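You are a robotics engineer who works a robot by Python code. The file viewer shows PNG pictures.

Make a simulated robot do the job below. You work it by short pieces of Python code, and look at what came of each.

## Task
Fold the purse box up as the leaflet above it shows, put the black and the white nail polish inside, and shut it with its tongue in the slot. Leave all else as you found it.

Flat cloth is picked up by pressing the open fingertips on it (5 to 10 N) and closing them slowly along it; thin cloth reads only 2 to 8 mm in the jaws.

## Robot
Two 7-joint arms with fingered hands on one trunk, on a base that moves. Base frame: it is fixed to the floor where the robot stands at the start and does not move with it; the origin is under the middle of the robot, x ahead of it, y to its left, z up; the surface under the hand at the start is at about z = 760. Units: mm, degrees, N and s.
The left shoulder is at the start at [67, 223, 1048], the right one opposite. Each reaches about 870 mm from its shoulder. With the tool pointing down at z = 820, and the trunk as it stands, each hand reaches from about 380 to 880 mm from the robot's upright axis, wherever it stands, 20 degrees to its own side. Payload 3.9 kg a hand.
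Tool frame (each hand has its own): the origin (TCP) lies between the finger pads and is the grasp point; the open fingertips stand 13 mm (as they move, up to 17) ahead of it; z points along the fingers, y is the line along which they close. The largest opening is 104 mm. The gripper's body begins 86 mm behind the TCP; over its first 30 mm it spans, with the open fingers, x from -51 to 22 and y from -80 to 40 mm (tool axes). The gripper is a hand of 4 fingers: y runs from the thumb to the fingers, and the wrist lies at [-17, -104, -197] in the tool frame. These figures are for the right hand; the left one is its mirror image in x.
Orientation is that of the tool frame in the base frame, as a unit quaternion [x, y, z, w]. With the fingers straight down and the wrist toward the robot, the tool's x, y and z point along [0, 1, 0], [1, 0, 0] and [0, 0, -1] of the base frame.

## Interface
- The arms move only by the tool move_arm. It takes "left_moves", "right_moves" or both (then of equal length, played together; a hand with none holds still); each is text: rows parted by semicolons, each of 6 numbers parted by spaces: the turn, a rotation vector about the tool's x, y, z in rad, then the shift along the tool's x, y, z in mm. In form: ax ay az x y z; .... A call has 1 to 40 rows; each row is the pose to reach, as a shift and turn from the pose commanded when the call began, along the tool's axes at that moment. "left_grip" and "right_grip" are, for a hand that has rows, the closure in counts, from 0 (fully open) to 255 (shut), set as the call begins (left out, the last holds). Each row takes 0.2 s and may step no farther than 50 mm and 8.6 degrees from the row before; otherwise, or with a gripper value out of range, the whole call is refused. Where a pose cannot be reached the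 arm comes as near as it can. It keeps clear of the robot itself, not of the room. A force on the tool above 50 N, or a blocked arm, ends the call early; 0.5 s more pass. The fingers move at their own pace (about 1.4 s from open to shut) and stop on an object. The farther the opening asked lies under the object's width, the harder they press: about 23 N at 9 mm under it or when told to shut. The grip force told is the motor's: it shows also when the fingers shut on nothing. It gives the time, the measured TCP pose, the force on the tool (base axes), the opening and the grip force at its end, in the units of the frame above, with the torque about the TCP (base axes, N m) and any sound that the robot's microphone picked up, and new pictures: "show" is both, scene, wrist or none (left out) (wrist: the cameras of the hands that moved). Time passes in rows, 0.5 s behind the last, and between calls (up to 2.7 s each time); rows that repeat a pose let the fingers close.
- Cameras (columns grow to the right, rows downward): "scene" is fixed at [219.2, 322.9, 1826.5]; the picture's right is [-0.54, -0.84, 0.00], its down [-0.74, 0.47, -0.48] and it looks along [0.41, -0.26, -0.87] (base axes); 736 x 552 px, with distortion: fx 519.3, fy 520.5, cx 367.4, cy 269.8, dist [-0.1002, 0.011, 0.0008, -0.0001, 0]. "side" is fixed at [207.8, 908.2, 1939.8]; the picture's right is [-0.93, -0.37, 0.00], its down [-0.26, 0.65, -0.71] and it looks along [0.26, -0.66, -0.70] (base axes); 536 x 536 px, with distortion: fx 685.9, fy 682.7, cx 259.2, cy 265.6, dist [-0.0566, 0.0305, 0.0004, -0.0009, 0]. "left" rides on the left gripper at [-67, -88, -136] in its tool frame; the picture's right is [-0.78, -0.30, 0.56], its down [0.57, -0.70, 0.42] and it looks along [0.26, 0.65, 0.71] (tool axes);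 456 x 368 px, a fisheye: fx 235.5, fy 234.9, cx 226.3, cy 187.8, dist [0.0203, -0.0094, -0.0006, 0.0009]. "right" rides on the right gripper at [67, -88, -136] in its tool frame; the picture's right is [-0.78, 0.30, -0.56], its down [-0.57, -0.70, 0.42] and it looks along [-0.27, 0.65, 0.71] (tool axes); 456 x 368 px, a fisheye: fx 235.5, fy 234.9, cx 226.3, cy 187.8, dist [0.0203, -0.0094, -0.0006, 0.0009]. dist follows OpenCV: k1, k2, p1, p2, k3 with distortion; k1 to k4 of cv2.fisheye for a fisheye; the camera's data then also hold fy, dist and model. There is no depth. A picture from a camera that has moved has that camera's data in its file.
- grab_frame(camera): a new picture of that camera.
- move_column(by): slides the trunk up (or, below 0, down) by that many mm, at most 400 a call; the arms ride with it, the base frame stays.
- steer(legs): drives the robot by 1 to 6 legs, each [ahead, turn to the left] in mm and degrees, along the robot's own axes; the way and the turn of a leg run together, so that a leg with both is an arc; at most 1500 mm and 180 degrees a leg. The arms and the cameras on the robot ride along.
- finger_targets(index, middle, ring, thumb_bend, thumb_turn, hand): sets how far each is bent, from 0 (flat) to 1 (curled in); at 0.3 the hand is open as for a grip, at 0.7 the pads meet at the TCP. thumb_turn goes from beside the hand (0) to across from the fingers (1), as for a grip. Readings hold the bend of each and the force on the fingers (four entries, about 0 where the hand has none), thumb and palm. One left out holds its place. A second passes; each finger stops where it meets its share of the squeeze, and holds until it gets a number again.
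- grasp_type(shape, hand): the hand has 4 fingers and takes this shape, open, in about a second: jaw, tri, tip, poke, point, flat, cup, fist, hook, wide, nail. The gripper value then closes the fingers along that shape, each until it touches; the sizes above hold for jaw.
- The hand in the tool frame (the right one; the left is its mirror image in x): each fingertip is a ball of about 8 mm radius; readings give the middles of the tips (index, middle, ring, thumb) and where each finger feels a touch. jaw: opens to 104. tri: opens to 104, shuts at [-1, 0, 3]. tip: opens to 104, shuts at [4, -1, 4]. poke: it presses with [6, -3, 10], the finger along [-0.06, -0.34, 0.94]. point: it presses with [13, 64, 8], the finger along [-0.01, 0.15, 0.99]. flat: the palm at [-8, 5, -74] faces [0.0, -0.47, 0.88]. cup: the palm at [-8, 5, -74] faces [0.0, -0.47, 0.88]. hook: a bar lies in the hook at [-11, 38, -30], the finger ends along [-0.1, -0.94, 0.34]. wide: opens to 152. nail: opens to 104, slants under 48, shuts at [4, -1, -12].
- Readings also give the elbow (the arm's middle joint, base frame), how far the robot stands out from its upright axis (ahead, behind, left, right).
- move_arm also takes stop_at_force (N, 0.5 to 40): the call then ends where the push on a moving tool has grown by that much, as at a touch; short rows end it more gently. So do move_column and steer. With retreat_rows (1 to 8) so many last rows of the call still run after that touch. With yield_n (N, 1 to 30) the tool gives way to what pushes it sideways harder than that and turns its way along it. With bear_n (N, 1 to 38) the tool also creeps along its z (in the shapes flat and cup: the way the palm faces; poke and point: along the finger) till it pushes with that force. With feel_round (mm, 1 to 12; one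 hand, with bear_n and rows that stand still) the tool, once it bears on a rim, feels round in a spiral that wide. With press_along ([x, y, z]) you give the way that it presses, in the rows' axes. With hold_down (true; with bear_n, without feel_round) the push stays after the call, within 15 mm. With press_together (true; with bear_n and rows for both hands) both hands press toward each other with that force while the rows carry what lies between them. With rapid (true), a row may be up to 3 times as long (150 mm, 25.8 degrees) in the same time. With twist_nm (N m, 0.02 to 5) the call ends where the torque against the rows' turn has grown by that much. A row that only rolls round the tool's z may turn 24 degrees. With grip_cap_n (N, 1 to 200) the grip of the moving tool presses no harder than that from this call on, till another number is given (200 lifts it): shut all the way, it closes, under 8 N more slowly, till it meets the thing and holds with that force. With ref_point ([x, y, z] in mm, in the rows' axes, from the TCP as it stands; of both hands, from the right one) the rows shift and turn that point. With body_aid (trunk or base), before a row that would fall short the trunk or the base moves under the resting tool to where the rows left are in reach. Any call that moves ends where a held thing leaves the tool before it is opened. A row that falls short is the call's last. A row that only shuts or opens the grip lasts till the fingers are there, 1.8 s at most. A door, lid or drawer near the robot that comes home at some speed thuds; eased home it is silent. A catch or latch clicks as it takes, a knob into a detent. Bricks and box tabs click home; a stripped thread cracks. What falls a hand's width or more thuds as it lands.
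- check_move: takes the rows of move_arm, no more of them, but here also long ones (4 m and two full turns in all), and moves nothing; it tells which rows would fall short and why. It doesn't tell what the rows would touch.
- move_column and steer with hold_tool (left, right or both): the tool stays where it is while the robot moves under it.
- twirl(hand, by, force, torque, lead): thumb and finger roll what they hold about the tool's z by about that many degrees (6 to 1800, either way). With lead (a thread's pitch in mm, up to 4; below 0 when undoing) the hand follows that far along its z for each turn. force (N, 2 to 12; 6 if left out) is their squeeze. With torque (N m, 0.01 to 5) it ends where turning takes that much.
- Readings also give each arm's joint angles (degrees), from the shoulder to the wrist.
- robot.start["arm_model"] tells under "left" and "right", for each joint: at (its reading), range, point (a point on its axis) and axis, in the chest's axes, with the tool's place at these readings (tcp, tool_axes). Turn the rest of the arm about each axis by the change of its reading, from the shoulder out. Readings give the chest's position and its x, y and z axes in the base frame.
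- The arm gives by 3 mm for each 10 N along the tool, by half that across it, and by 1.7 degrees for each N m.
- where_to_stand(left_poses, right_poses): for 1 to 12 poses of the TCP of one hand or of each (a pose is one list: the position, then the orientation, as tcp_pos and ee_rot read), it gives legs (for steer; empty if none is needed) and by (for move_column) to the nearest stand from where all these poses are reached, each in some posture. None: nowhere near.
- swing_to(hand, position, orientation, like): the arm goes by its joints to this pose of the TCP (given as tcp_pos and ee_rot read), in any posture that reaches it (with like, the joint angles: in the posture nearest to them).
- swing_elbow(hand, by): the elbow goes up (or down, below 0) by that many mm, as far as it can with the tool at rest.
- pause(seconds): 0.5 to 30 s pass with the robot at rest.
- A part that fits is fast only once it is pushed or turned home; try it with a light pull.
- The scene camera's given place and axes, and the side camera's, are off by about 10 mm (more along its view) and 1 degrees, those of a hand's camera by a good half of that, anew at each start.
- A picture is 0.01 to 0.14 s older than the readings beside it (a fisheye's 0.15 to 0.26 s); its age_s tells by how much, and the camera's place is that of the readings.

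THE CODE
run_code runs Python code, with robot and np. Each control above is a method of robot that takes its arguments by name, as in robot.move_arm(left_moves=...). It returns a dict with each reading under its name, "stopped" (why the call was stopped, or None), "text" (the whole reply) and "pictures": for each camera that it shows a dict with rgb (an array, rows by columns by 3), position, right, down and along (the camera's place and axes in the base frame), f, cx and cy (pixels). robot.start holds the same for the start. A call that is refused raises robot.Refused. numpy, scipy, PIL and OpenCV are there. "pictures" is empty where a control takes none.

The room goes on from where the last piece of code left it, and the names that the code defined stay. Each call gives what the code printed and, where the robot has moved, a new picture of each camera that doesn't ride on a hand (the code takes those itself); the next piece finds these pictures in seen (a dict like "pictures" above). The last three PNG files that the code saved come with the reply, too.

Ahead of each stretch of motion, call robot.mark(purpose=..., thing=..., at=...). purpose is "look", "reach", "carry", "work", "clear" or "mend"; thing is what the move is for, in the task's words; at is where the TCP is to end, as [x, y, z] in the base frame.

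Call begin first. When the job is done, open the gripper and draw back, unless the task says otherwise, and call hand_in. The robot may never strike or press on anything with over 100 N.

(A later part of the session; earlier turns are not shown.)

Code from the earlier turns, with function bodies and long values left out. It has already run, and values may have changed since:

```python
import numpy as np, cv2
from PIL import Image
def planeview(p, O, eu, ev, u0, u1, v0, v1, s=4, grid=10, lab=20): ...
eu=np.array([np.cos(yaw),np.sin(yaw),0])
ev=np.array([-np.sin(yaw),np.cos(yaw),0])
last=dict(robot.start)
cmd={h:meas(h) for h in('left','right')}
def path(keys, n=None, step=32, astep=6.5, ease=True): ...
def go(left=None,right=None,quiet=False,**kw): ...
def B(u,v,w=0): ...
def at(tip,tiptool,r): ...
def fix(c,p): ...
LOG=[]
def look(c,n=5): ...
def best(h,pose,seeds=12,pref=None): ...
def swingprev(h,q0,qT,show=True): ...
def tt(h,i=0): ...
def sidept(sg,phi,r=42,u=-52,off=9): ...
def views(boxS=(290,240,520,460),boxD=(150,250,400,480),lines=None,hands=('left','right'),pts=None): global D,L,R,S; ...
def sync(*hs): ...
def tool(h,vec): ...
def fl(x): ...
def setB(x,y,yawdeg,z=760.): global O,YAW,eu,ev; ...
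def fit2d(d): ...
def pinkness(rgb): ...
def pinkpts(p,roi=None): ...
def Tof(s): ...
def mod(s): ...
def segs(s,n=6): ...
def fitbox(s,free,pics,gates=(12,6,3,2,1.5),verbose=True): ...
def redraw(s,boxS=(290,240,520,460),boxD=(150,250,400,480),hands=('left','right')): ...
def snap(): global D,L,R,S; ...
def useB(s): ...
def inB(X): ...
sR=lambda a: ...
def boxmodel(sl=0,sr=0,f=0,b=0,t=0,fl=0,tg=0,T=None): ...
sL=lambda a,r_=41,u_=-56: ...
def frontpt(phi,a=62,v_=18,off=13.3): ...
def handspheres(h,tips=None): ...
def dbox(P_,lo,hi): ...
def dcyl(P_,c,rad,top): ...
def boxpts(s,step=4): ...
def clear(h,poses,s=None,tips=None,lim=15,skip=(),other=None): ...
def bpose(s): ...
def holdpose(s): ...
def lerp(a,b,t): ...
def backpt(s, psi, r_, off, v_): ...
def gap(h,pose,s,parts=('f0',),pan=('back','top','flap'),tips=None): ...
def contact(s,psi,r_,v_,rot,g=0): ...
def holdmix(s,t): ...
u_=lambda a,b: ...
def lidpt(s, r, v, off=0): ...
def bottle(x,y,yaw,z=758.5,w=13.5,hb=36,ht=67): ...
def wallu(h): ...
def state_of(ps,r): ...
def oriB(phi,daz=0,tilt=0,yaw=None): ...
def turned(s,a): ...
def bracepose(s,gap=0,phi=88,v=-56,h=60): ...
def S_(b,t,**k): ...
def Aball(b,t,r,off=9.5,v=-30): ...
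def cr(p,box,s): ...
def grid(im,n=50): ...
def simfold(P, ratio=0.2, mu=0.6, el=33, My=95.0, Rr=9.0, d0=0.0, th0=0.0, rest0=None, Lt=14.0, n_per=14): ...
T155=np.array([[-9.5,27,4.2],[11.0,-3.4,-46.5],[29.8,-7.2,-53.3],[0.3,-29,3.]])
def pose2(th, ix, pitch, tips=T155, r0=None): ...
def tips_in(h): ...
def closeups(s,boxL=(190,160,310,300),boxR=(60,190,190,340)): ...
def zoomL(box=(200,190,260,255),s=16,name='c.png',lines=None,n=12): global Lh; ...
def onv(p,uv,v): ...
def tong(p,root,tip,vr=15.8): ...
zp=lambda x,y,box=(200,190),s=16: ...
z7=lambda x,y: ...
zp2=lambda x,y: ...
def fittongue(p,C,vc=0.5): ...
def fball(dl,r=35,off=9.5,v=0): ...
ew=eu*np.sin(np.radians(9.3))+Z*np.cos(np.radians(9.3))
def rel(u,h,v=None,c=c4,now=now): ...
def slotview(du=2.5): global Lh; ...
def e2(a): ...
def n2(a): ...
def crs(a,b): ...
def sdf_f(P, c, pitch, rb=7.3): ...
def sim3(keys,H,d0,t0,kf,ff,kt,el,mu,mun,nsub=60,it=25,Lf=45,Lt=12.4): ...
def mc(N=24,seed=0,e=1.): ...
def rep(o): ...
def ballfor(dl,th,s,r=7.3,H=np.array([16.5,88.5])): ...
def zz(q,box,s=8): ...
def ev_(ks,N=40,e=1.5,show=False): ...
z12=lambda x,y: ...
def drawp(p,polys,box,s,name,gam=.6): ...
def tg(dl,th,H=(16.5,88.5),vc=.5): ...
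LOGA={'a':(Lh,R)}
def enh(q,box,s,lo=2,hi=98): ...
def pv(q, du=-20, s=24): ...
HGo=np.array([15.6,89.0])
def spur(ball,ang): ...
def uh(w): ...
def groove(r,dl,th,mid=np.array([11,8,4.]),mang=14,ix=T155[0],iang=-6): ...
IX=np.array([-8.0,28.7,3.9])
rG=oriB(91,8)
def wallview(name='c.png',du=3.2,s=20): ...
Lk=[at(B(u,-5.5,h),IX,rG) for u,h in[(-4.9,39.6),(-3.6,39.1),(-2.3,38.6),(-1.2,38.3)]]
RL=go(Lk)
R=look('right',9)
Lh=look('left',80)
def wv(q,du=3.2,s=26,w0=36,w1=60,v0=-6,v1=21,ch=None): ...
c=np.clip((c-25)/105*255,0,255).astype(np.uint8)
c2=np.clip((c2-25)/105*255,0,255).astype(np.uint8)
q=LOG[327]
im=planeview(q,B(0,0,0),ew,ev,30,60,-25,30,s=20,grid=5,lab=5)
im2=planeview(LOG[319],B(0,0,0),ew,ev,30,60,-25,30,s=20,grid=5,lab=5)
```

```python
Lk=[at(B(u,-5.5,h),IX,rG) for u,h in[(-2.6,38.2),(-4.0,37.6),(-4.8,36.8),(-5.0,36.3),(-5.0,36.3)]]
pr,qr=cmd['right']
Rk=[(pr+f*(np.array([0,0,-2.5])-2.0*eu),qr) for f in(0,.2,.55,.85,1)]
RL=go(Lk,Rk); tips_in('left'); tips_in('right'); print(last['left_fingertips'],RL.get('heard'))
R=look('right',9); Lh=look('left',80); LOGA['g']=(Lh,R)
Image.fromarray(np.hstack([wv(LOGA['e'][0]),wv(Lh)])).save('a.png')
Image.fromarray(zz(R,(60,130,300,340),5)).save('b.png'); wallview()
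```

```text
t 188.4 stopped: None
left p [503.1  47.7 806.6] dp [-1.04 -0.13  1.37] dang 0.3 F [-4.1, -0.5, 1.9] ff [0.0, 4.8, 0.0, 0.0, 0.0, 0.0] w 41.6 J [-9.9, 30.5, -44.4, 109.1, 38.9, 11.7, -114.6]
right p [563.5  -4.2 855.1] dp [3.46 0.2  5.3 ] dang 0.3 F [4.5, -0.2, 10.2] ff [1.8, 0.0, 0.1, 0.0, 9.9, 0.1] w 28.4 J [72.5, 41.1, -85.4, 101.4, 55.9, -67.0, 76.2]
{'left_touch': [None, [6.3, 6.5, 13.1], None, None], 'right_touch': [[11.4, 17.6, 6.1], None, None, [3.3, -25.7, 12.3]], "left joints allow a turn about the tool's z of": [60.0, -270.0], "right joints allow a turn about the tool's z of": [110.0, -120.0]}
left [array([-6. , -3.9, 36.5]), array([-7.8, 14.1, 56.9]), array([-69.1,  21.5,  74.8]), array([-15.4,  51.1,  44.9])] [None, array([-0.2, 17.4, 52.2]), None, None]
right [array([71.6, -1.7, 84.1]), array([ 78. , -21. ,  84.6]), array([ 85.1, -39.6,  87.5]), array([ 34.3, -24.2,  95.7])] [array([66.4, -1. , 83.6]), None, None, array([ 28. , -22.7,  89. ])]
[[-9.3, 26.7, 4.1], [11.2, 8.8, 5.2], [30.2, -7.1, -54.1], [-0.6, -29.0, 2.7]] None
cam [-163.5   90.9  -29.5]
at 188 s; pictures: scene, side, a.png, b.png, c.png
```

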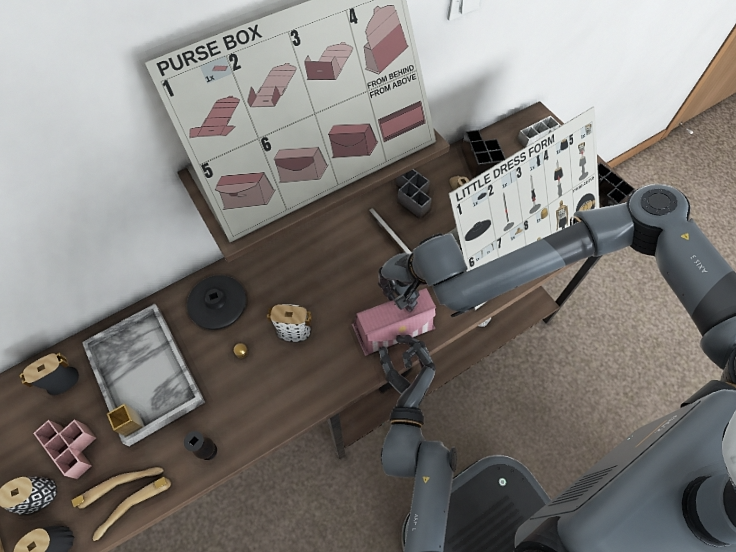

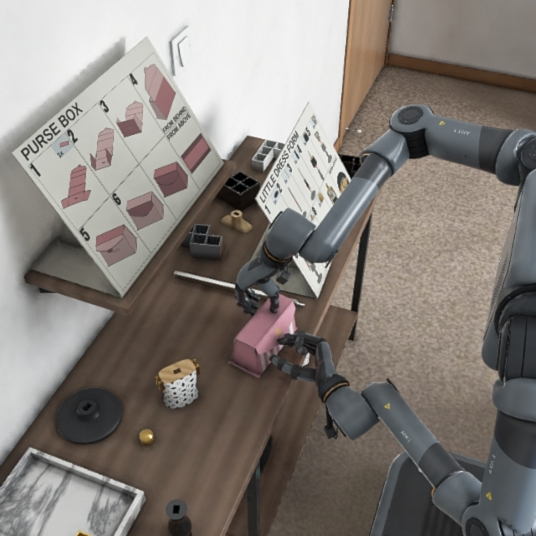

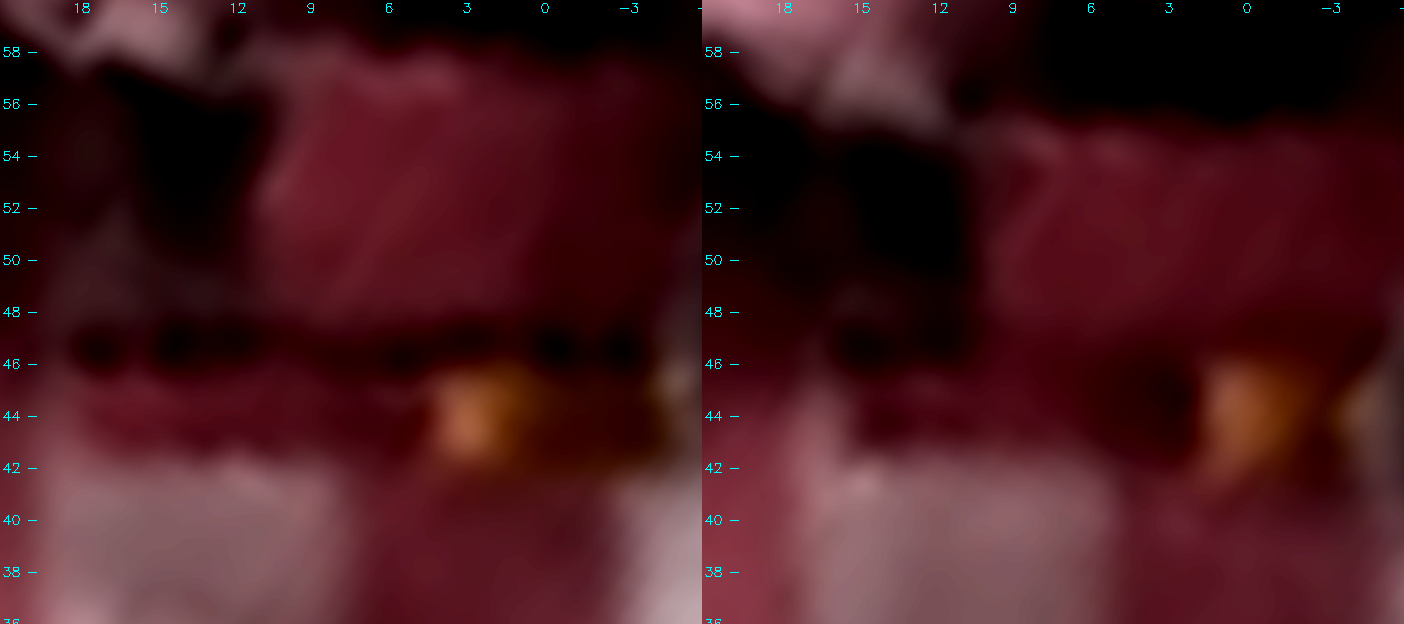

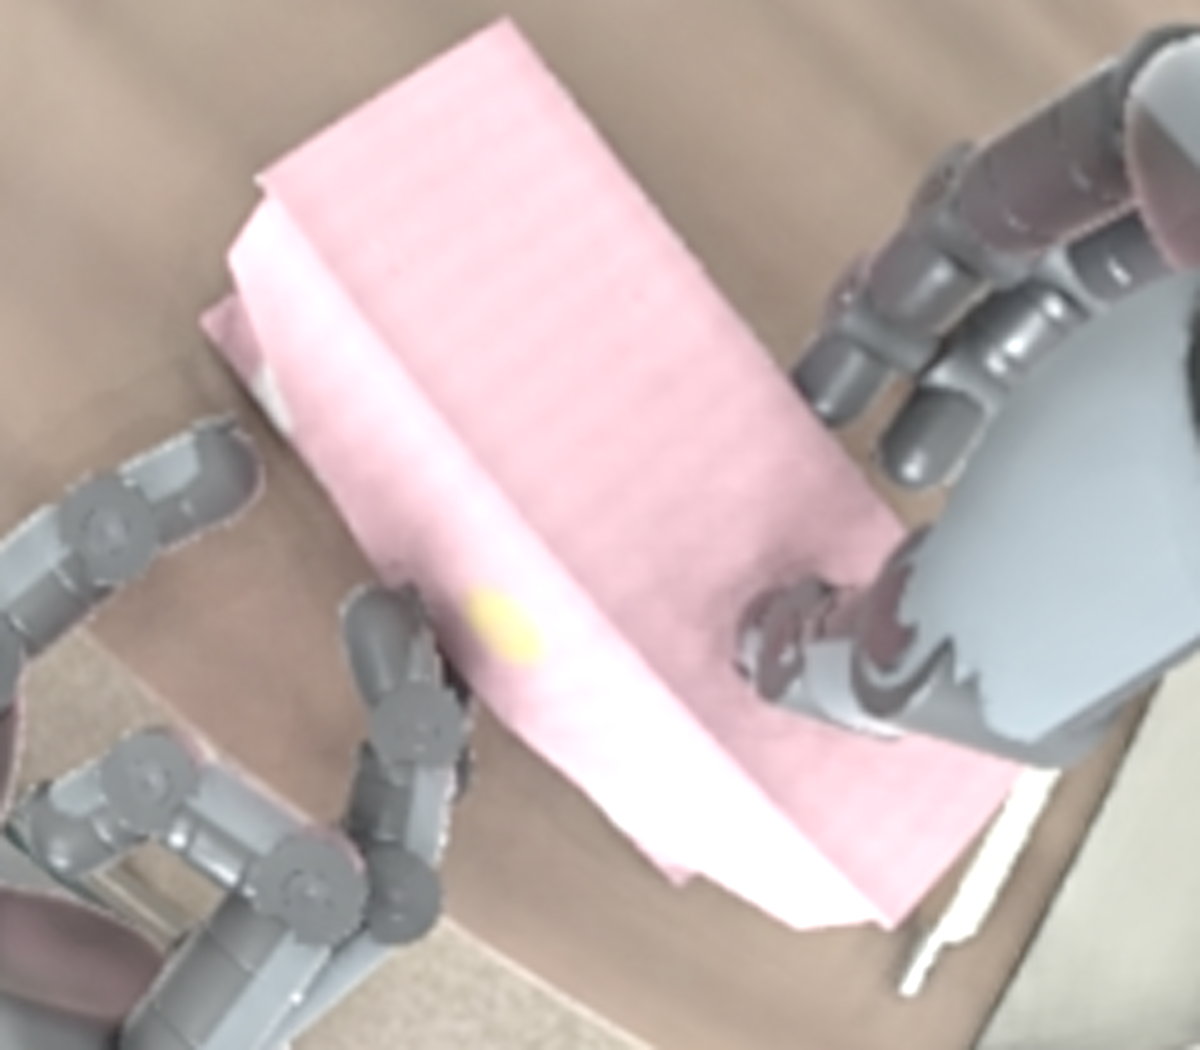

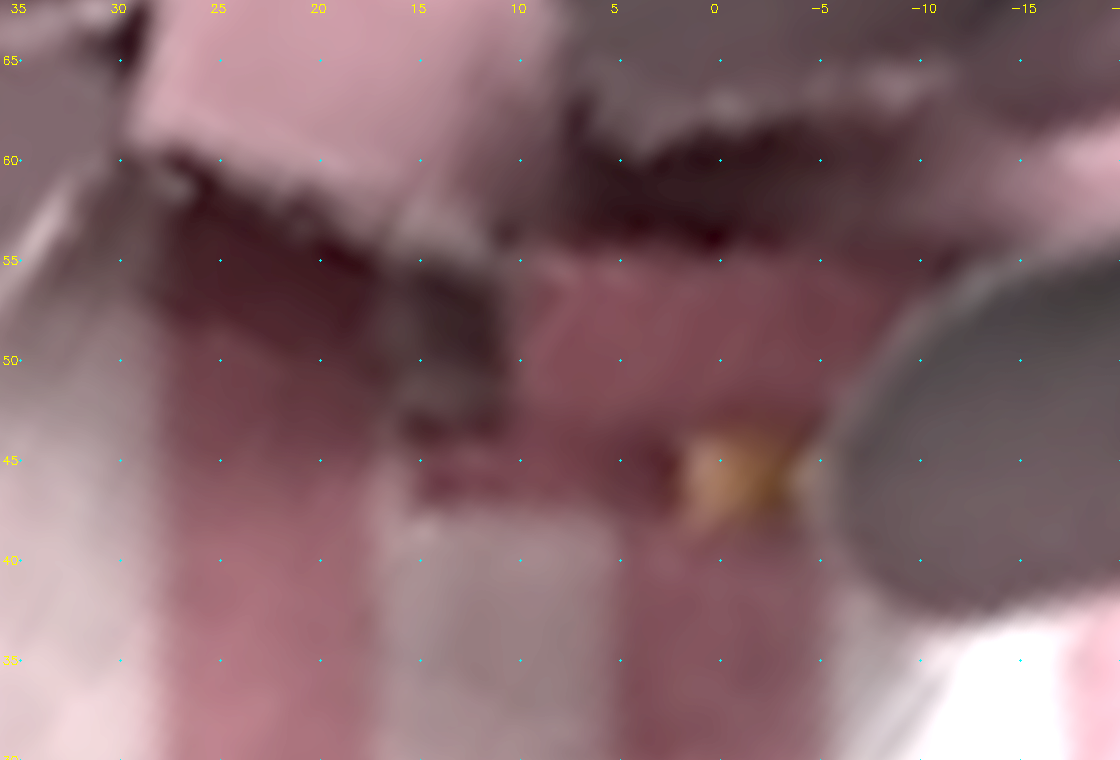

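```python
Lk=[at(B(u,-5.5,h),IX,rG) for u,h in[(-6.4,36.4),(-7.8,36.5),(-8.8,36.6)]]
RL=go(Lk); tips_in('left'); tips_in('right'); print(last['left_fingertips'],last['right_wrist_force'],last['right_finger forces'],last['right_tcp_pos'],RL.get('heard'))
R=look('right',9); Lh=look('left',80); LOGA['h']=(Lh,R)
Image.fromarray(np.hstack([wv(LOGA['e'][0]),wv(Lh)])).save('a.png')
Image.fromarray(zz(R,(60,130,300,340),5)).save('b.png'); wallview()
```

```text
t 189.7 stopped: None
left p [499.7  48.  806.1] dp [-0.72 -0.59  0.57] dang 0.3 F [-0.7, -0.5, 1.2] ff [0.0, 1.1, 0.0, 0.0, 0.0, 0.0] w 41.6 J [-10.6, 30.6, -44.2, 109.8, 38.6, 11.4, -114.7]
{'left_touch': [None, [7.0, 3.9, 13.2], None, None], 'right_touch': [[10.7, 15.8, 7.3], None, None, [4.5, -27.6, 13.3]], "left joints allow a turn about the tool's z of": [60.0, -270.0]}
left [array([-9.3, -4.2, 35.9]), array([-12. ,  15.2,  55.1]), array([-72.4,  20.9,  74.4]), array([-18.9,  50.7,  44.5])] [None, array([-3.9, 19.7, 52.3]), None, None]
right [array([71.7, -1.4, 83.8]), array([ 78.1, -20.7,  84.2]), array([ 85.1, -39.3,  87. ]), array([ 34.1, -23.8,  96.4])] [array([64.7, -2. , 82.6]), None, None, array([ 25.6, -22. ,  88.1])]
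[[-9.3, 26.7, 4.1], [9.9, 7.2, 4.6], [30.2, -7.1, -54.1], [-0.6, -29.0, 2.7]] [3.2, -1.4, 9.9] [1.7, 0.1, 0.1, 0.0, 9.4, 0.0] [563.6, -3.9, 854.7] None
cam [-165.7   91.1  -29.1]
at 190 s; pictures: scene, side, a.png, b.png, c.png
```

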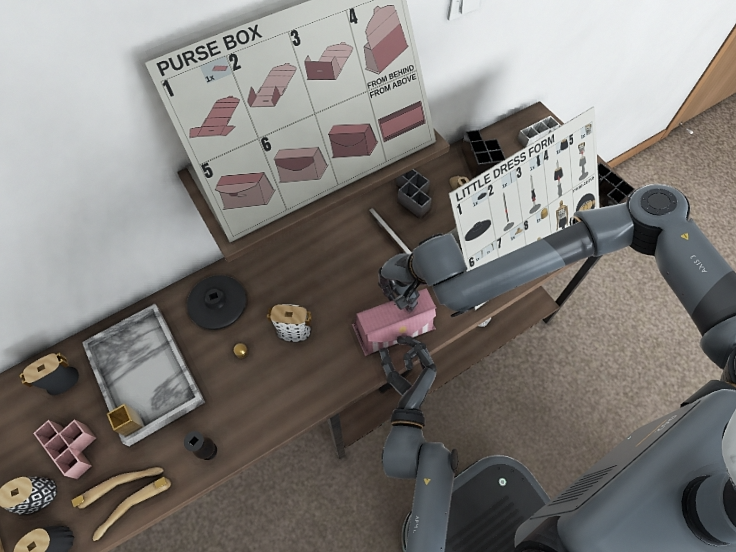

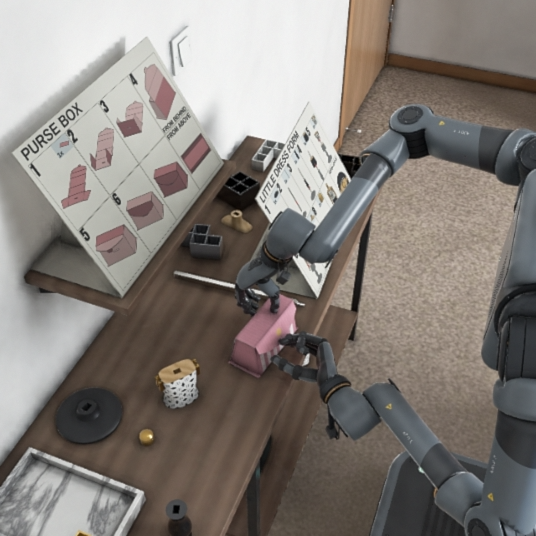

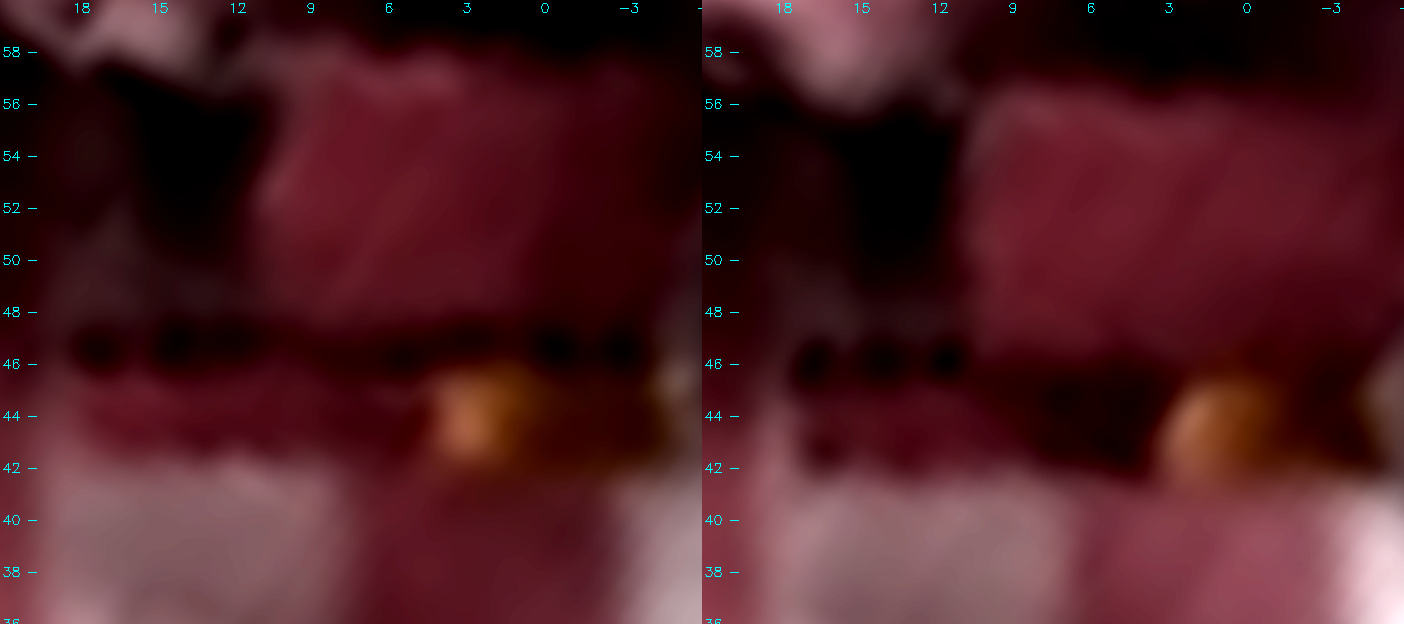

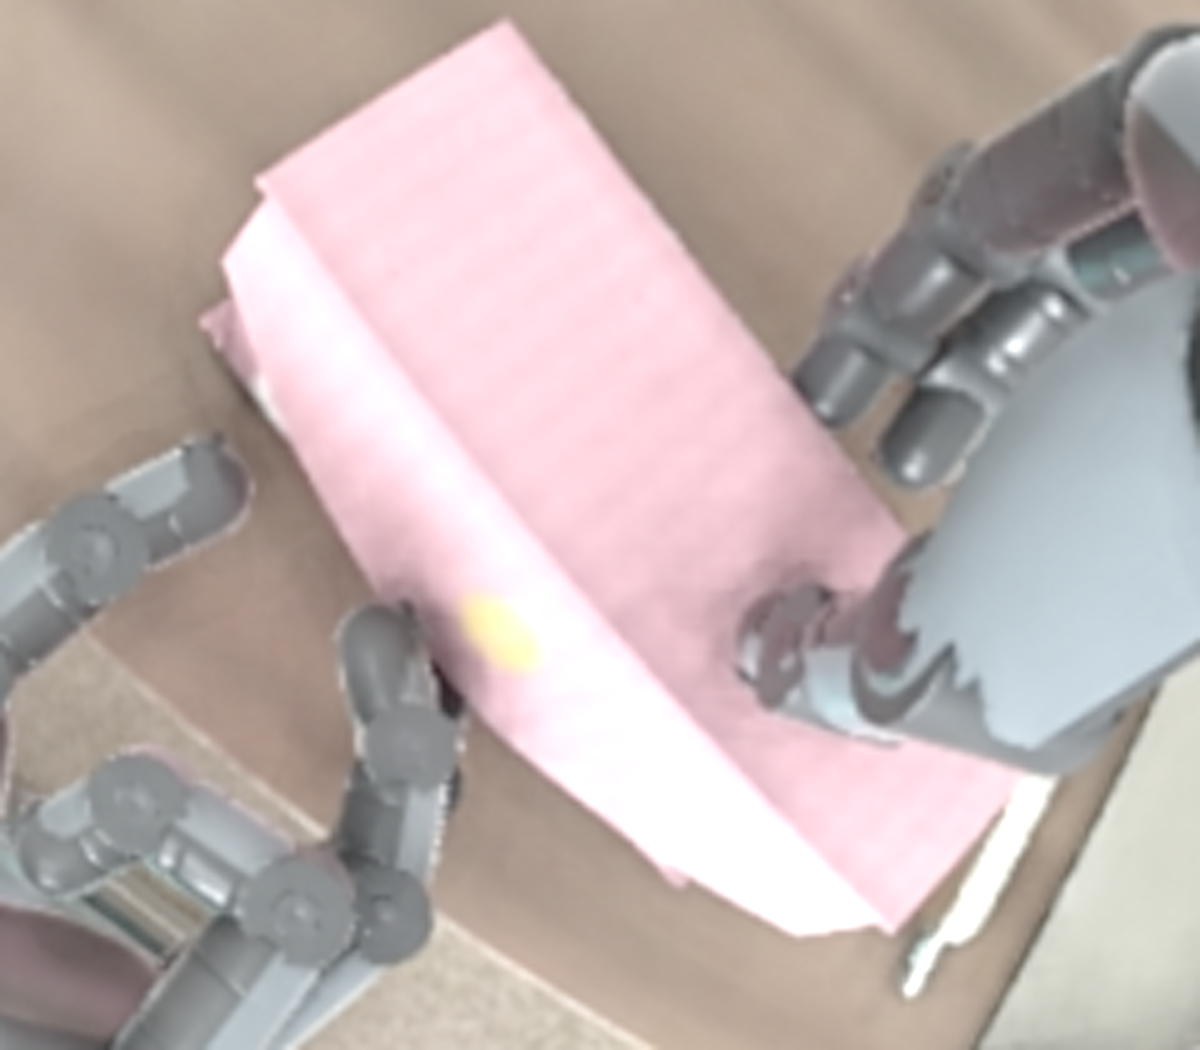

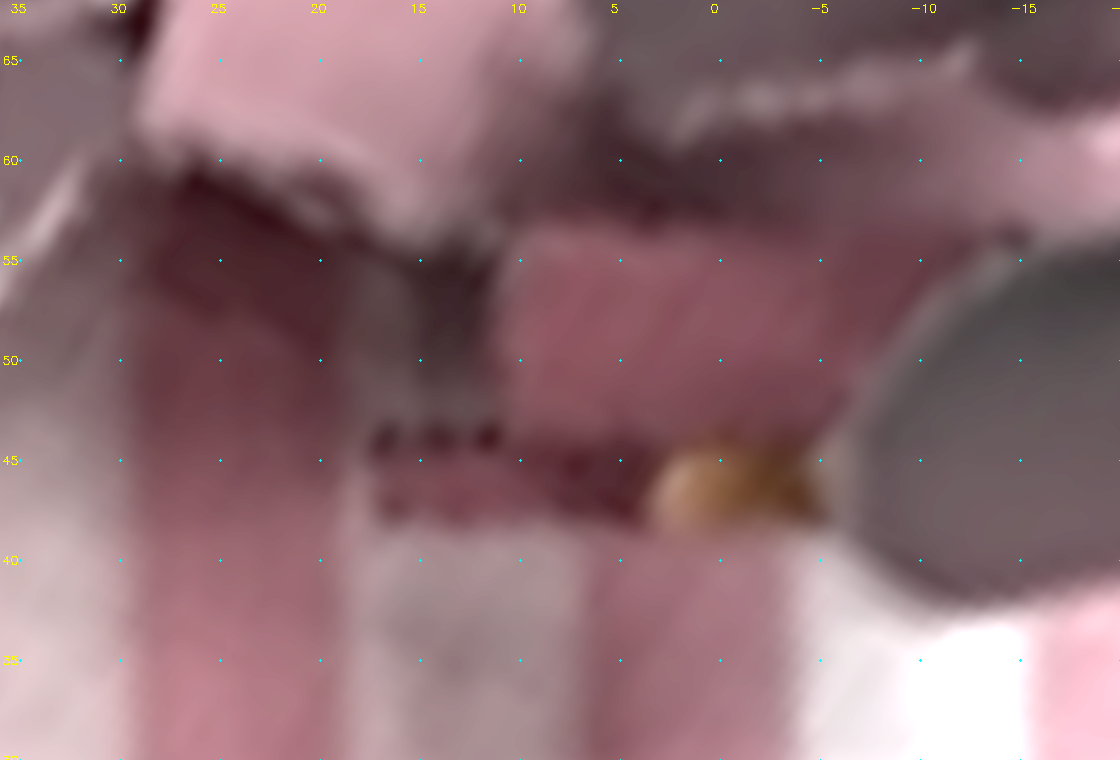

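```python
MI=np.array([10.6,7.6,4.2])
def mb(dl,r,off,v=14): 
    c=HGo+r*e2(dl)+off*n2(dl); return B(c[0],v,c[1])
pc,qc=cmd['left']; print('cmd middle',np.round(inB(pc+qc.apply(MI)),1))
ks=[at(mb(64,42.6,8.0),MI,oriB(87,8)),at(mb(67,42.2,7.6),MI,oriB(82,8)),at(mb(70.5,41.8,7.3),MI,oriB(77,8))]
for p,q in ks+[at(mb(80,40,6.5),MI,oriB(63,8))]: print([np.round(inB(p+q.apply(t)),1) for t in (IX,MI,T155[3])],[np.round(inB(p+q.apply(t)),1) for t in spur(IX,-6)])
Lk=path([cmd['left']]+ks,n=8)
pr,qr=cmd['right']
Rk=[(pr+min(1,(i+1)/2)*np.array([0,0,-1.5]),qr) for i in range(8)]
RL=go(Lk,Rk); tips_in('left'); print(last['left_fingertips'],RL.get('heard'))
R=look('right',9); Lh=look('left',60); LOGA['i']=(Lh,R)
Image.fromarray(np.hstack([wv(LOGA['h'][0]),wv(Lh)])).save('a.png')
Image.fromarray(zz(R,(60,130,300,340),5)).save('b.png'); wallview()
```

```text
cmd middle [-11.8  15.4  55.2]
[array([-8.6, -7.1, 35.7]), array([-10.3,  14. ,  54.2]), array([-17.1,  50. ,  44. ])] [array([ 0.7, -6.7, 39.7]), array([ 0.3, -6.8, 30.7])]
[array([-7.8, -7.3, 34.7]), array([-7.9, 14. , 53.1]), array([-15.6,  49.9,  43.1])] [array([ 1.8, -6.9, 37.9]), array([ 0.6, -7.1, 29. ])]
[array([-6.7, -7.5, 34. ]), array([-5.2, 14. , 52. ]), array([-13.8,  49.8,  42.3])] [array([ 3.1, -7.1, 36.3]), array([ 1.1, -7.4, 27.6])]
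[array([-3.4, -8.1, 34.3]), array([ 2.3, 14. , 50.7]), array([-8.5, 49.4, 42.1])] [array([ 6.7, -7.6, 34.2]), array([ 2.7, -8.2, 26.2])]
t 191.8 stopped: None
left p [503.8  46.4 803.8] dp [-0.28  0.32  0.15] dang 0.6 F [-1.1, 1.7, 0.3] ff [0.1, 1.7, 0.0, 0.0, 0.0, 0.0] w 41.6 J [-16.5, 19.9, -34.1, 116.2, 38.5, -13.6, -113.6]
right p [562.   -4.1 855.3] dp [1.96 0.3  7.  ] dang 0.4 F [2.7, -0.4, 14.4] ff [1.2, 0.1, 0.0, 0.1, 13.8, 0.0] w 26.7 J [72.5, 41.1, -85.3, 101.3, 56.1, -66.9, 76.1]
{'left_touch': [None, [7.6, 9.2, 13.7], None, None], 'right_touch': [[10.4, 16.0, 7.2], None, None, [3.5, -27.1, 13.3]], "left joints allow a turn about the tool's z of": [200.0, -200.0], "right joints allow a turn about the tool's z of": [110.0, -120.0]}
left [array([-7.2, -5.3, 32.9]), array([-4.2, 10.3, 53.1]), array([-59.7,  21.3,  84.2]), array([-14.9,  49.9,  41.5])] [None, array([ 3.2, 14. , 47.2]), None, None]
[[-9.3, 26.7, 4.1], [11.6, 11.8, 4.7], [30.2, -7.1, -54.1], [-0.6, -29.0, 2.7]] None
cam [-177.5   86.6    3. ]
at 193 s; pictures: scene, side, a.png, b.png, c.png
```

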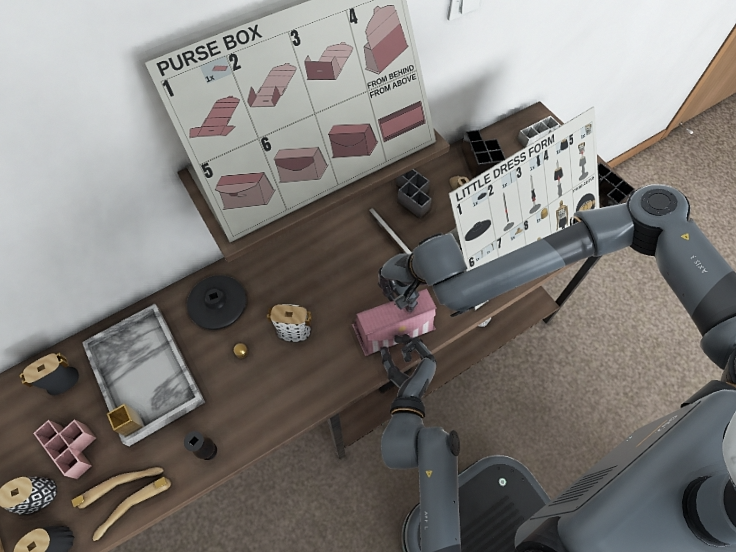

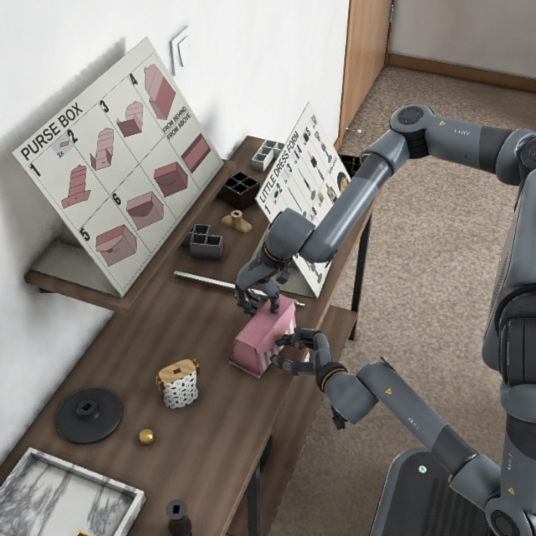

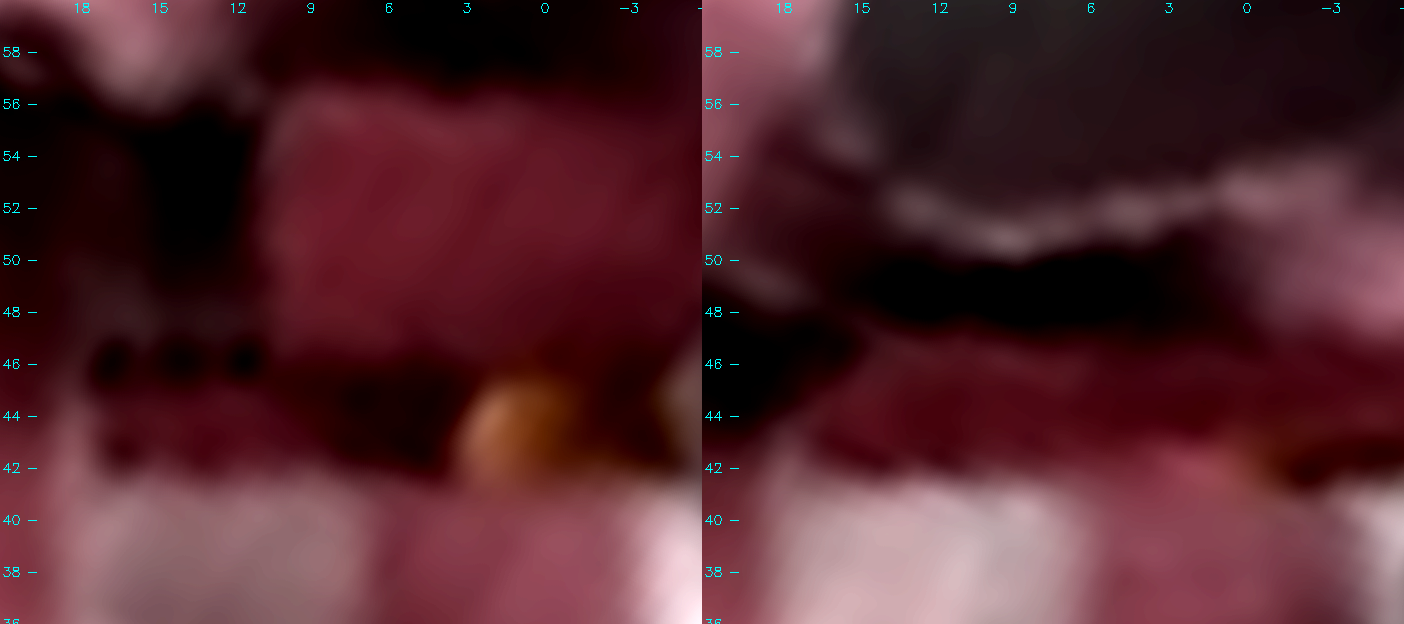

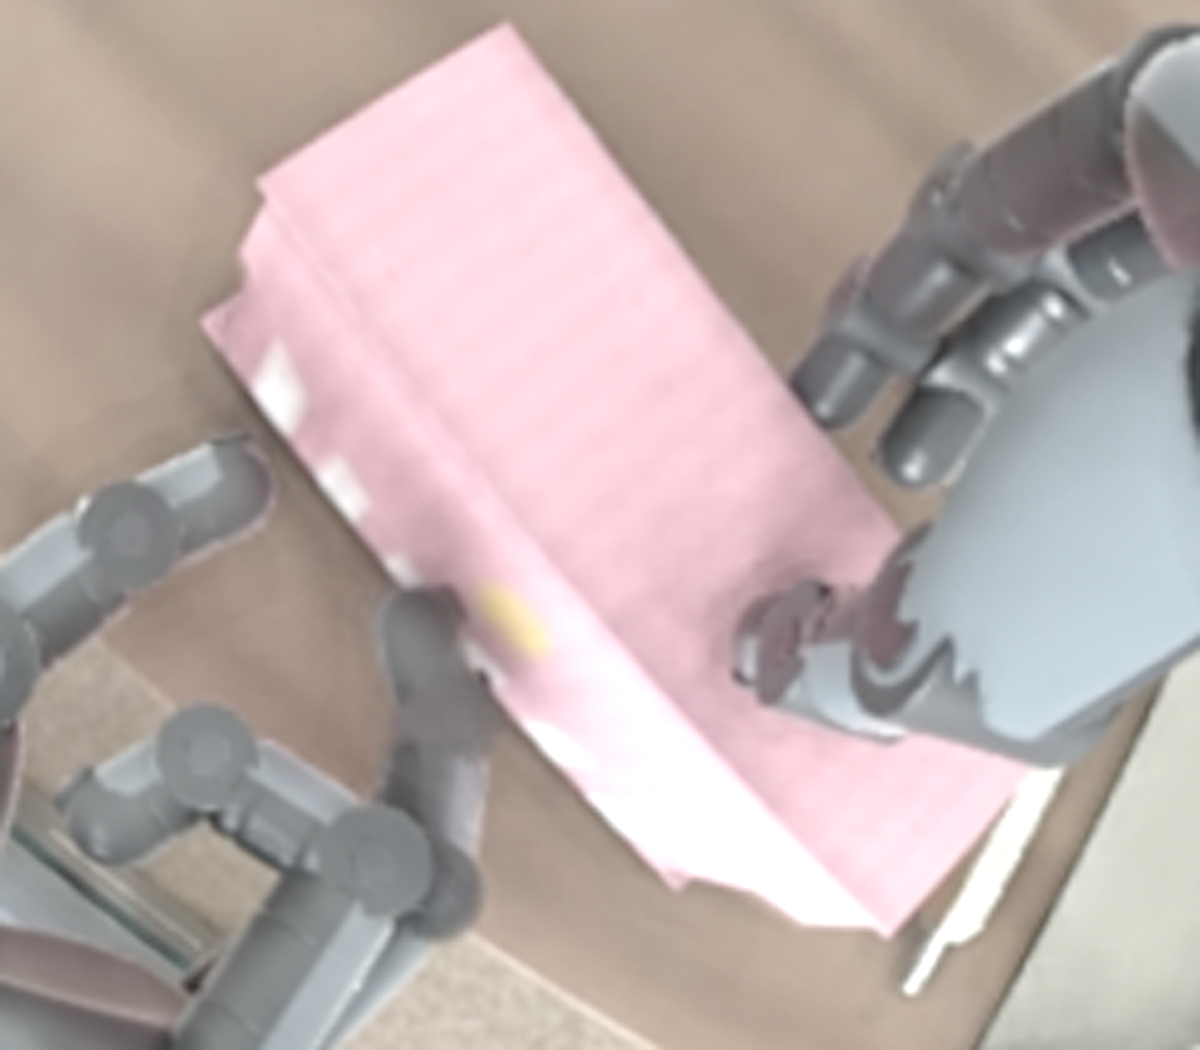

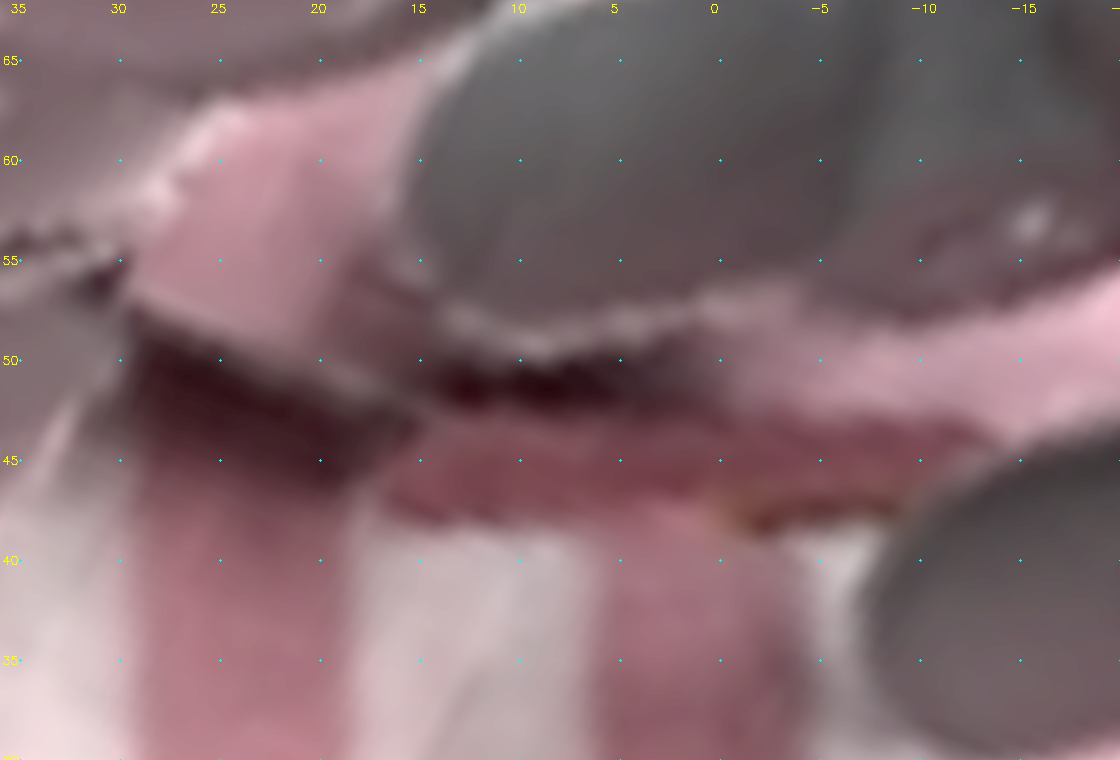

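```python
MI=np.array([11,9.5,4.3])
ks=[at(mb(74.5,40.8,7.6,12.5),MI,oriB(71,8)),at(mb(78.5,39.8,7.3,12.5),MI,oriB(65,8)),at(mb(81.3,39.5,6.8,12.5),MI,oriB(62,8))]
for p,q in [cmd['left']]+ks: print([np.round(inB(p+q.apply(t)),1) for t in (IX,MI,T155[3])],[np.round(inB(p+q.apply(t)),1) for t in spur(IX,-6)])
Lk=path([cmd['left']]+ks,n=7)
RL=go(Lk); tips_in('left'); print(last['left_fingertips'],last['right_wrist_force'],last['right_finger forces'],'heard:',RL.get('heard'))
R=look('right',5); Lh=look('left',30); LOGA['j']=(Lh,R)
Image.fromarray(zz(Lh,(130,120,320,340),5)).save('a.png')
Image.fromarray(zz(R,(60,130,300,340),5)).save('b.png'); wallview()
```

```text
[array([-6.7, -7.5, 34. ]), array([-4.8, 12.1, 52.4]), array([-13.8,  49.8,  42.3])] [array([ 3.1, -7.1, 36.3]), array([ 1.1, -7.4, 27.6])]
[array([-6.5, -7.4, 33.9]), array([-2.6, 12.5, 51.7]), array([-12.7,  50. ,  42. ])] [array([ 3.6, -7. , 35.2]), array([ 0.7, -7.4, 26.7])]
[array([-5.1, -7.7, 34.4]), array([ 0.5, 12.5, 51.5]), array([-10.5,  49.8,  42.3])] [array([ 5. , -7.2, 34.7]), array([ 1.2, -7.7, 26.5])]
[array([-3.6, -7.8, 34.4]), array([ 2.9, 12.5, 51. ]), array([-8.6, 49.8, 42.1])] [array([ 6.5, -7.3, 34.1]), array([ 2.3, -7.9, 26.2])]
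t 194.4 stopped: None
left p [506.7  44.  803.9] dp [-2.69 -1.03 -0.39] dang 0.2 F [-4.7, -0.2, 1.3] ff [0.1, 4.9, 0.1, 0.0, 0.0, 0.0] w 41.6 J [-14.6, 13.0, -29.7, 119.0, 29.7, -35.4, -99.2]
{'left_touch': [None, [16.6, -1.6, 11.2], None, None], 'right_touch': [[10.9, 16.5, 6.2], None, None, [4.1, -26.6, 12.8]], "left joints allow a turn about the tool's z of": [200.0, -130.0], 'heard': 'click'}
left [array([-6.7, -7.4, 32.7]), array([-2.3, 18.8, 52. ]), array([-44.1,  21.4,  94.9]), array([-11.7,  48.1,  41.2])] [None, array([ 7.5, 23.1, 52.4]), None, None]
[[-9.3, 26.7, 4.1], [11.5, 1.3, 2.2], [30.2, -7.1, -54.1], [-0.6, -29.0, 2.7]] [2.4, -0.5, 14.2] [1.3, 0.0, 0.0, 0.1, 13.6, 0.0] heard: click
cam [-178.5   86.5   44.6]
at 194 s; pictures: scene, side, a.png, b.png, c.png
```

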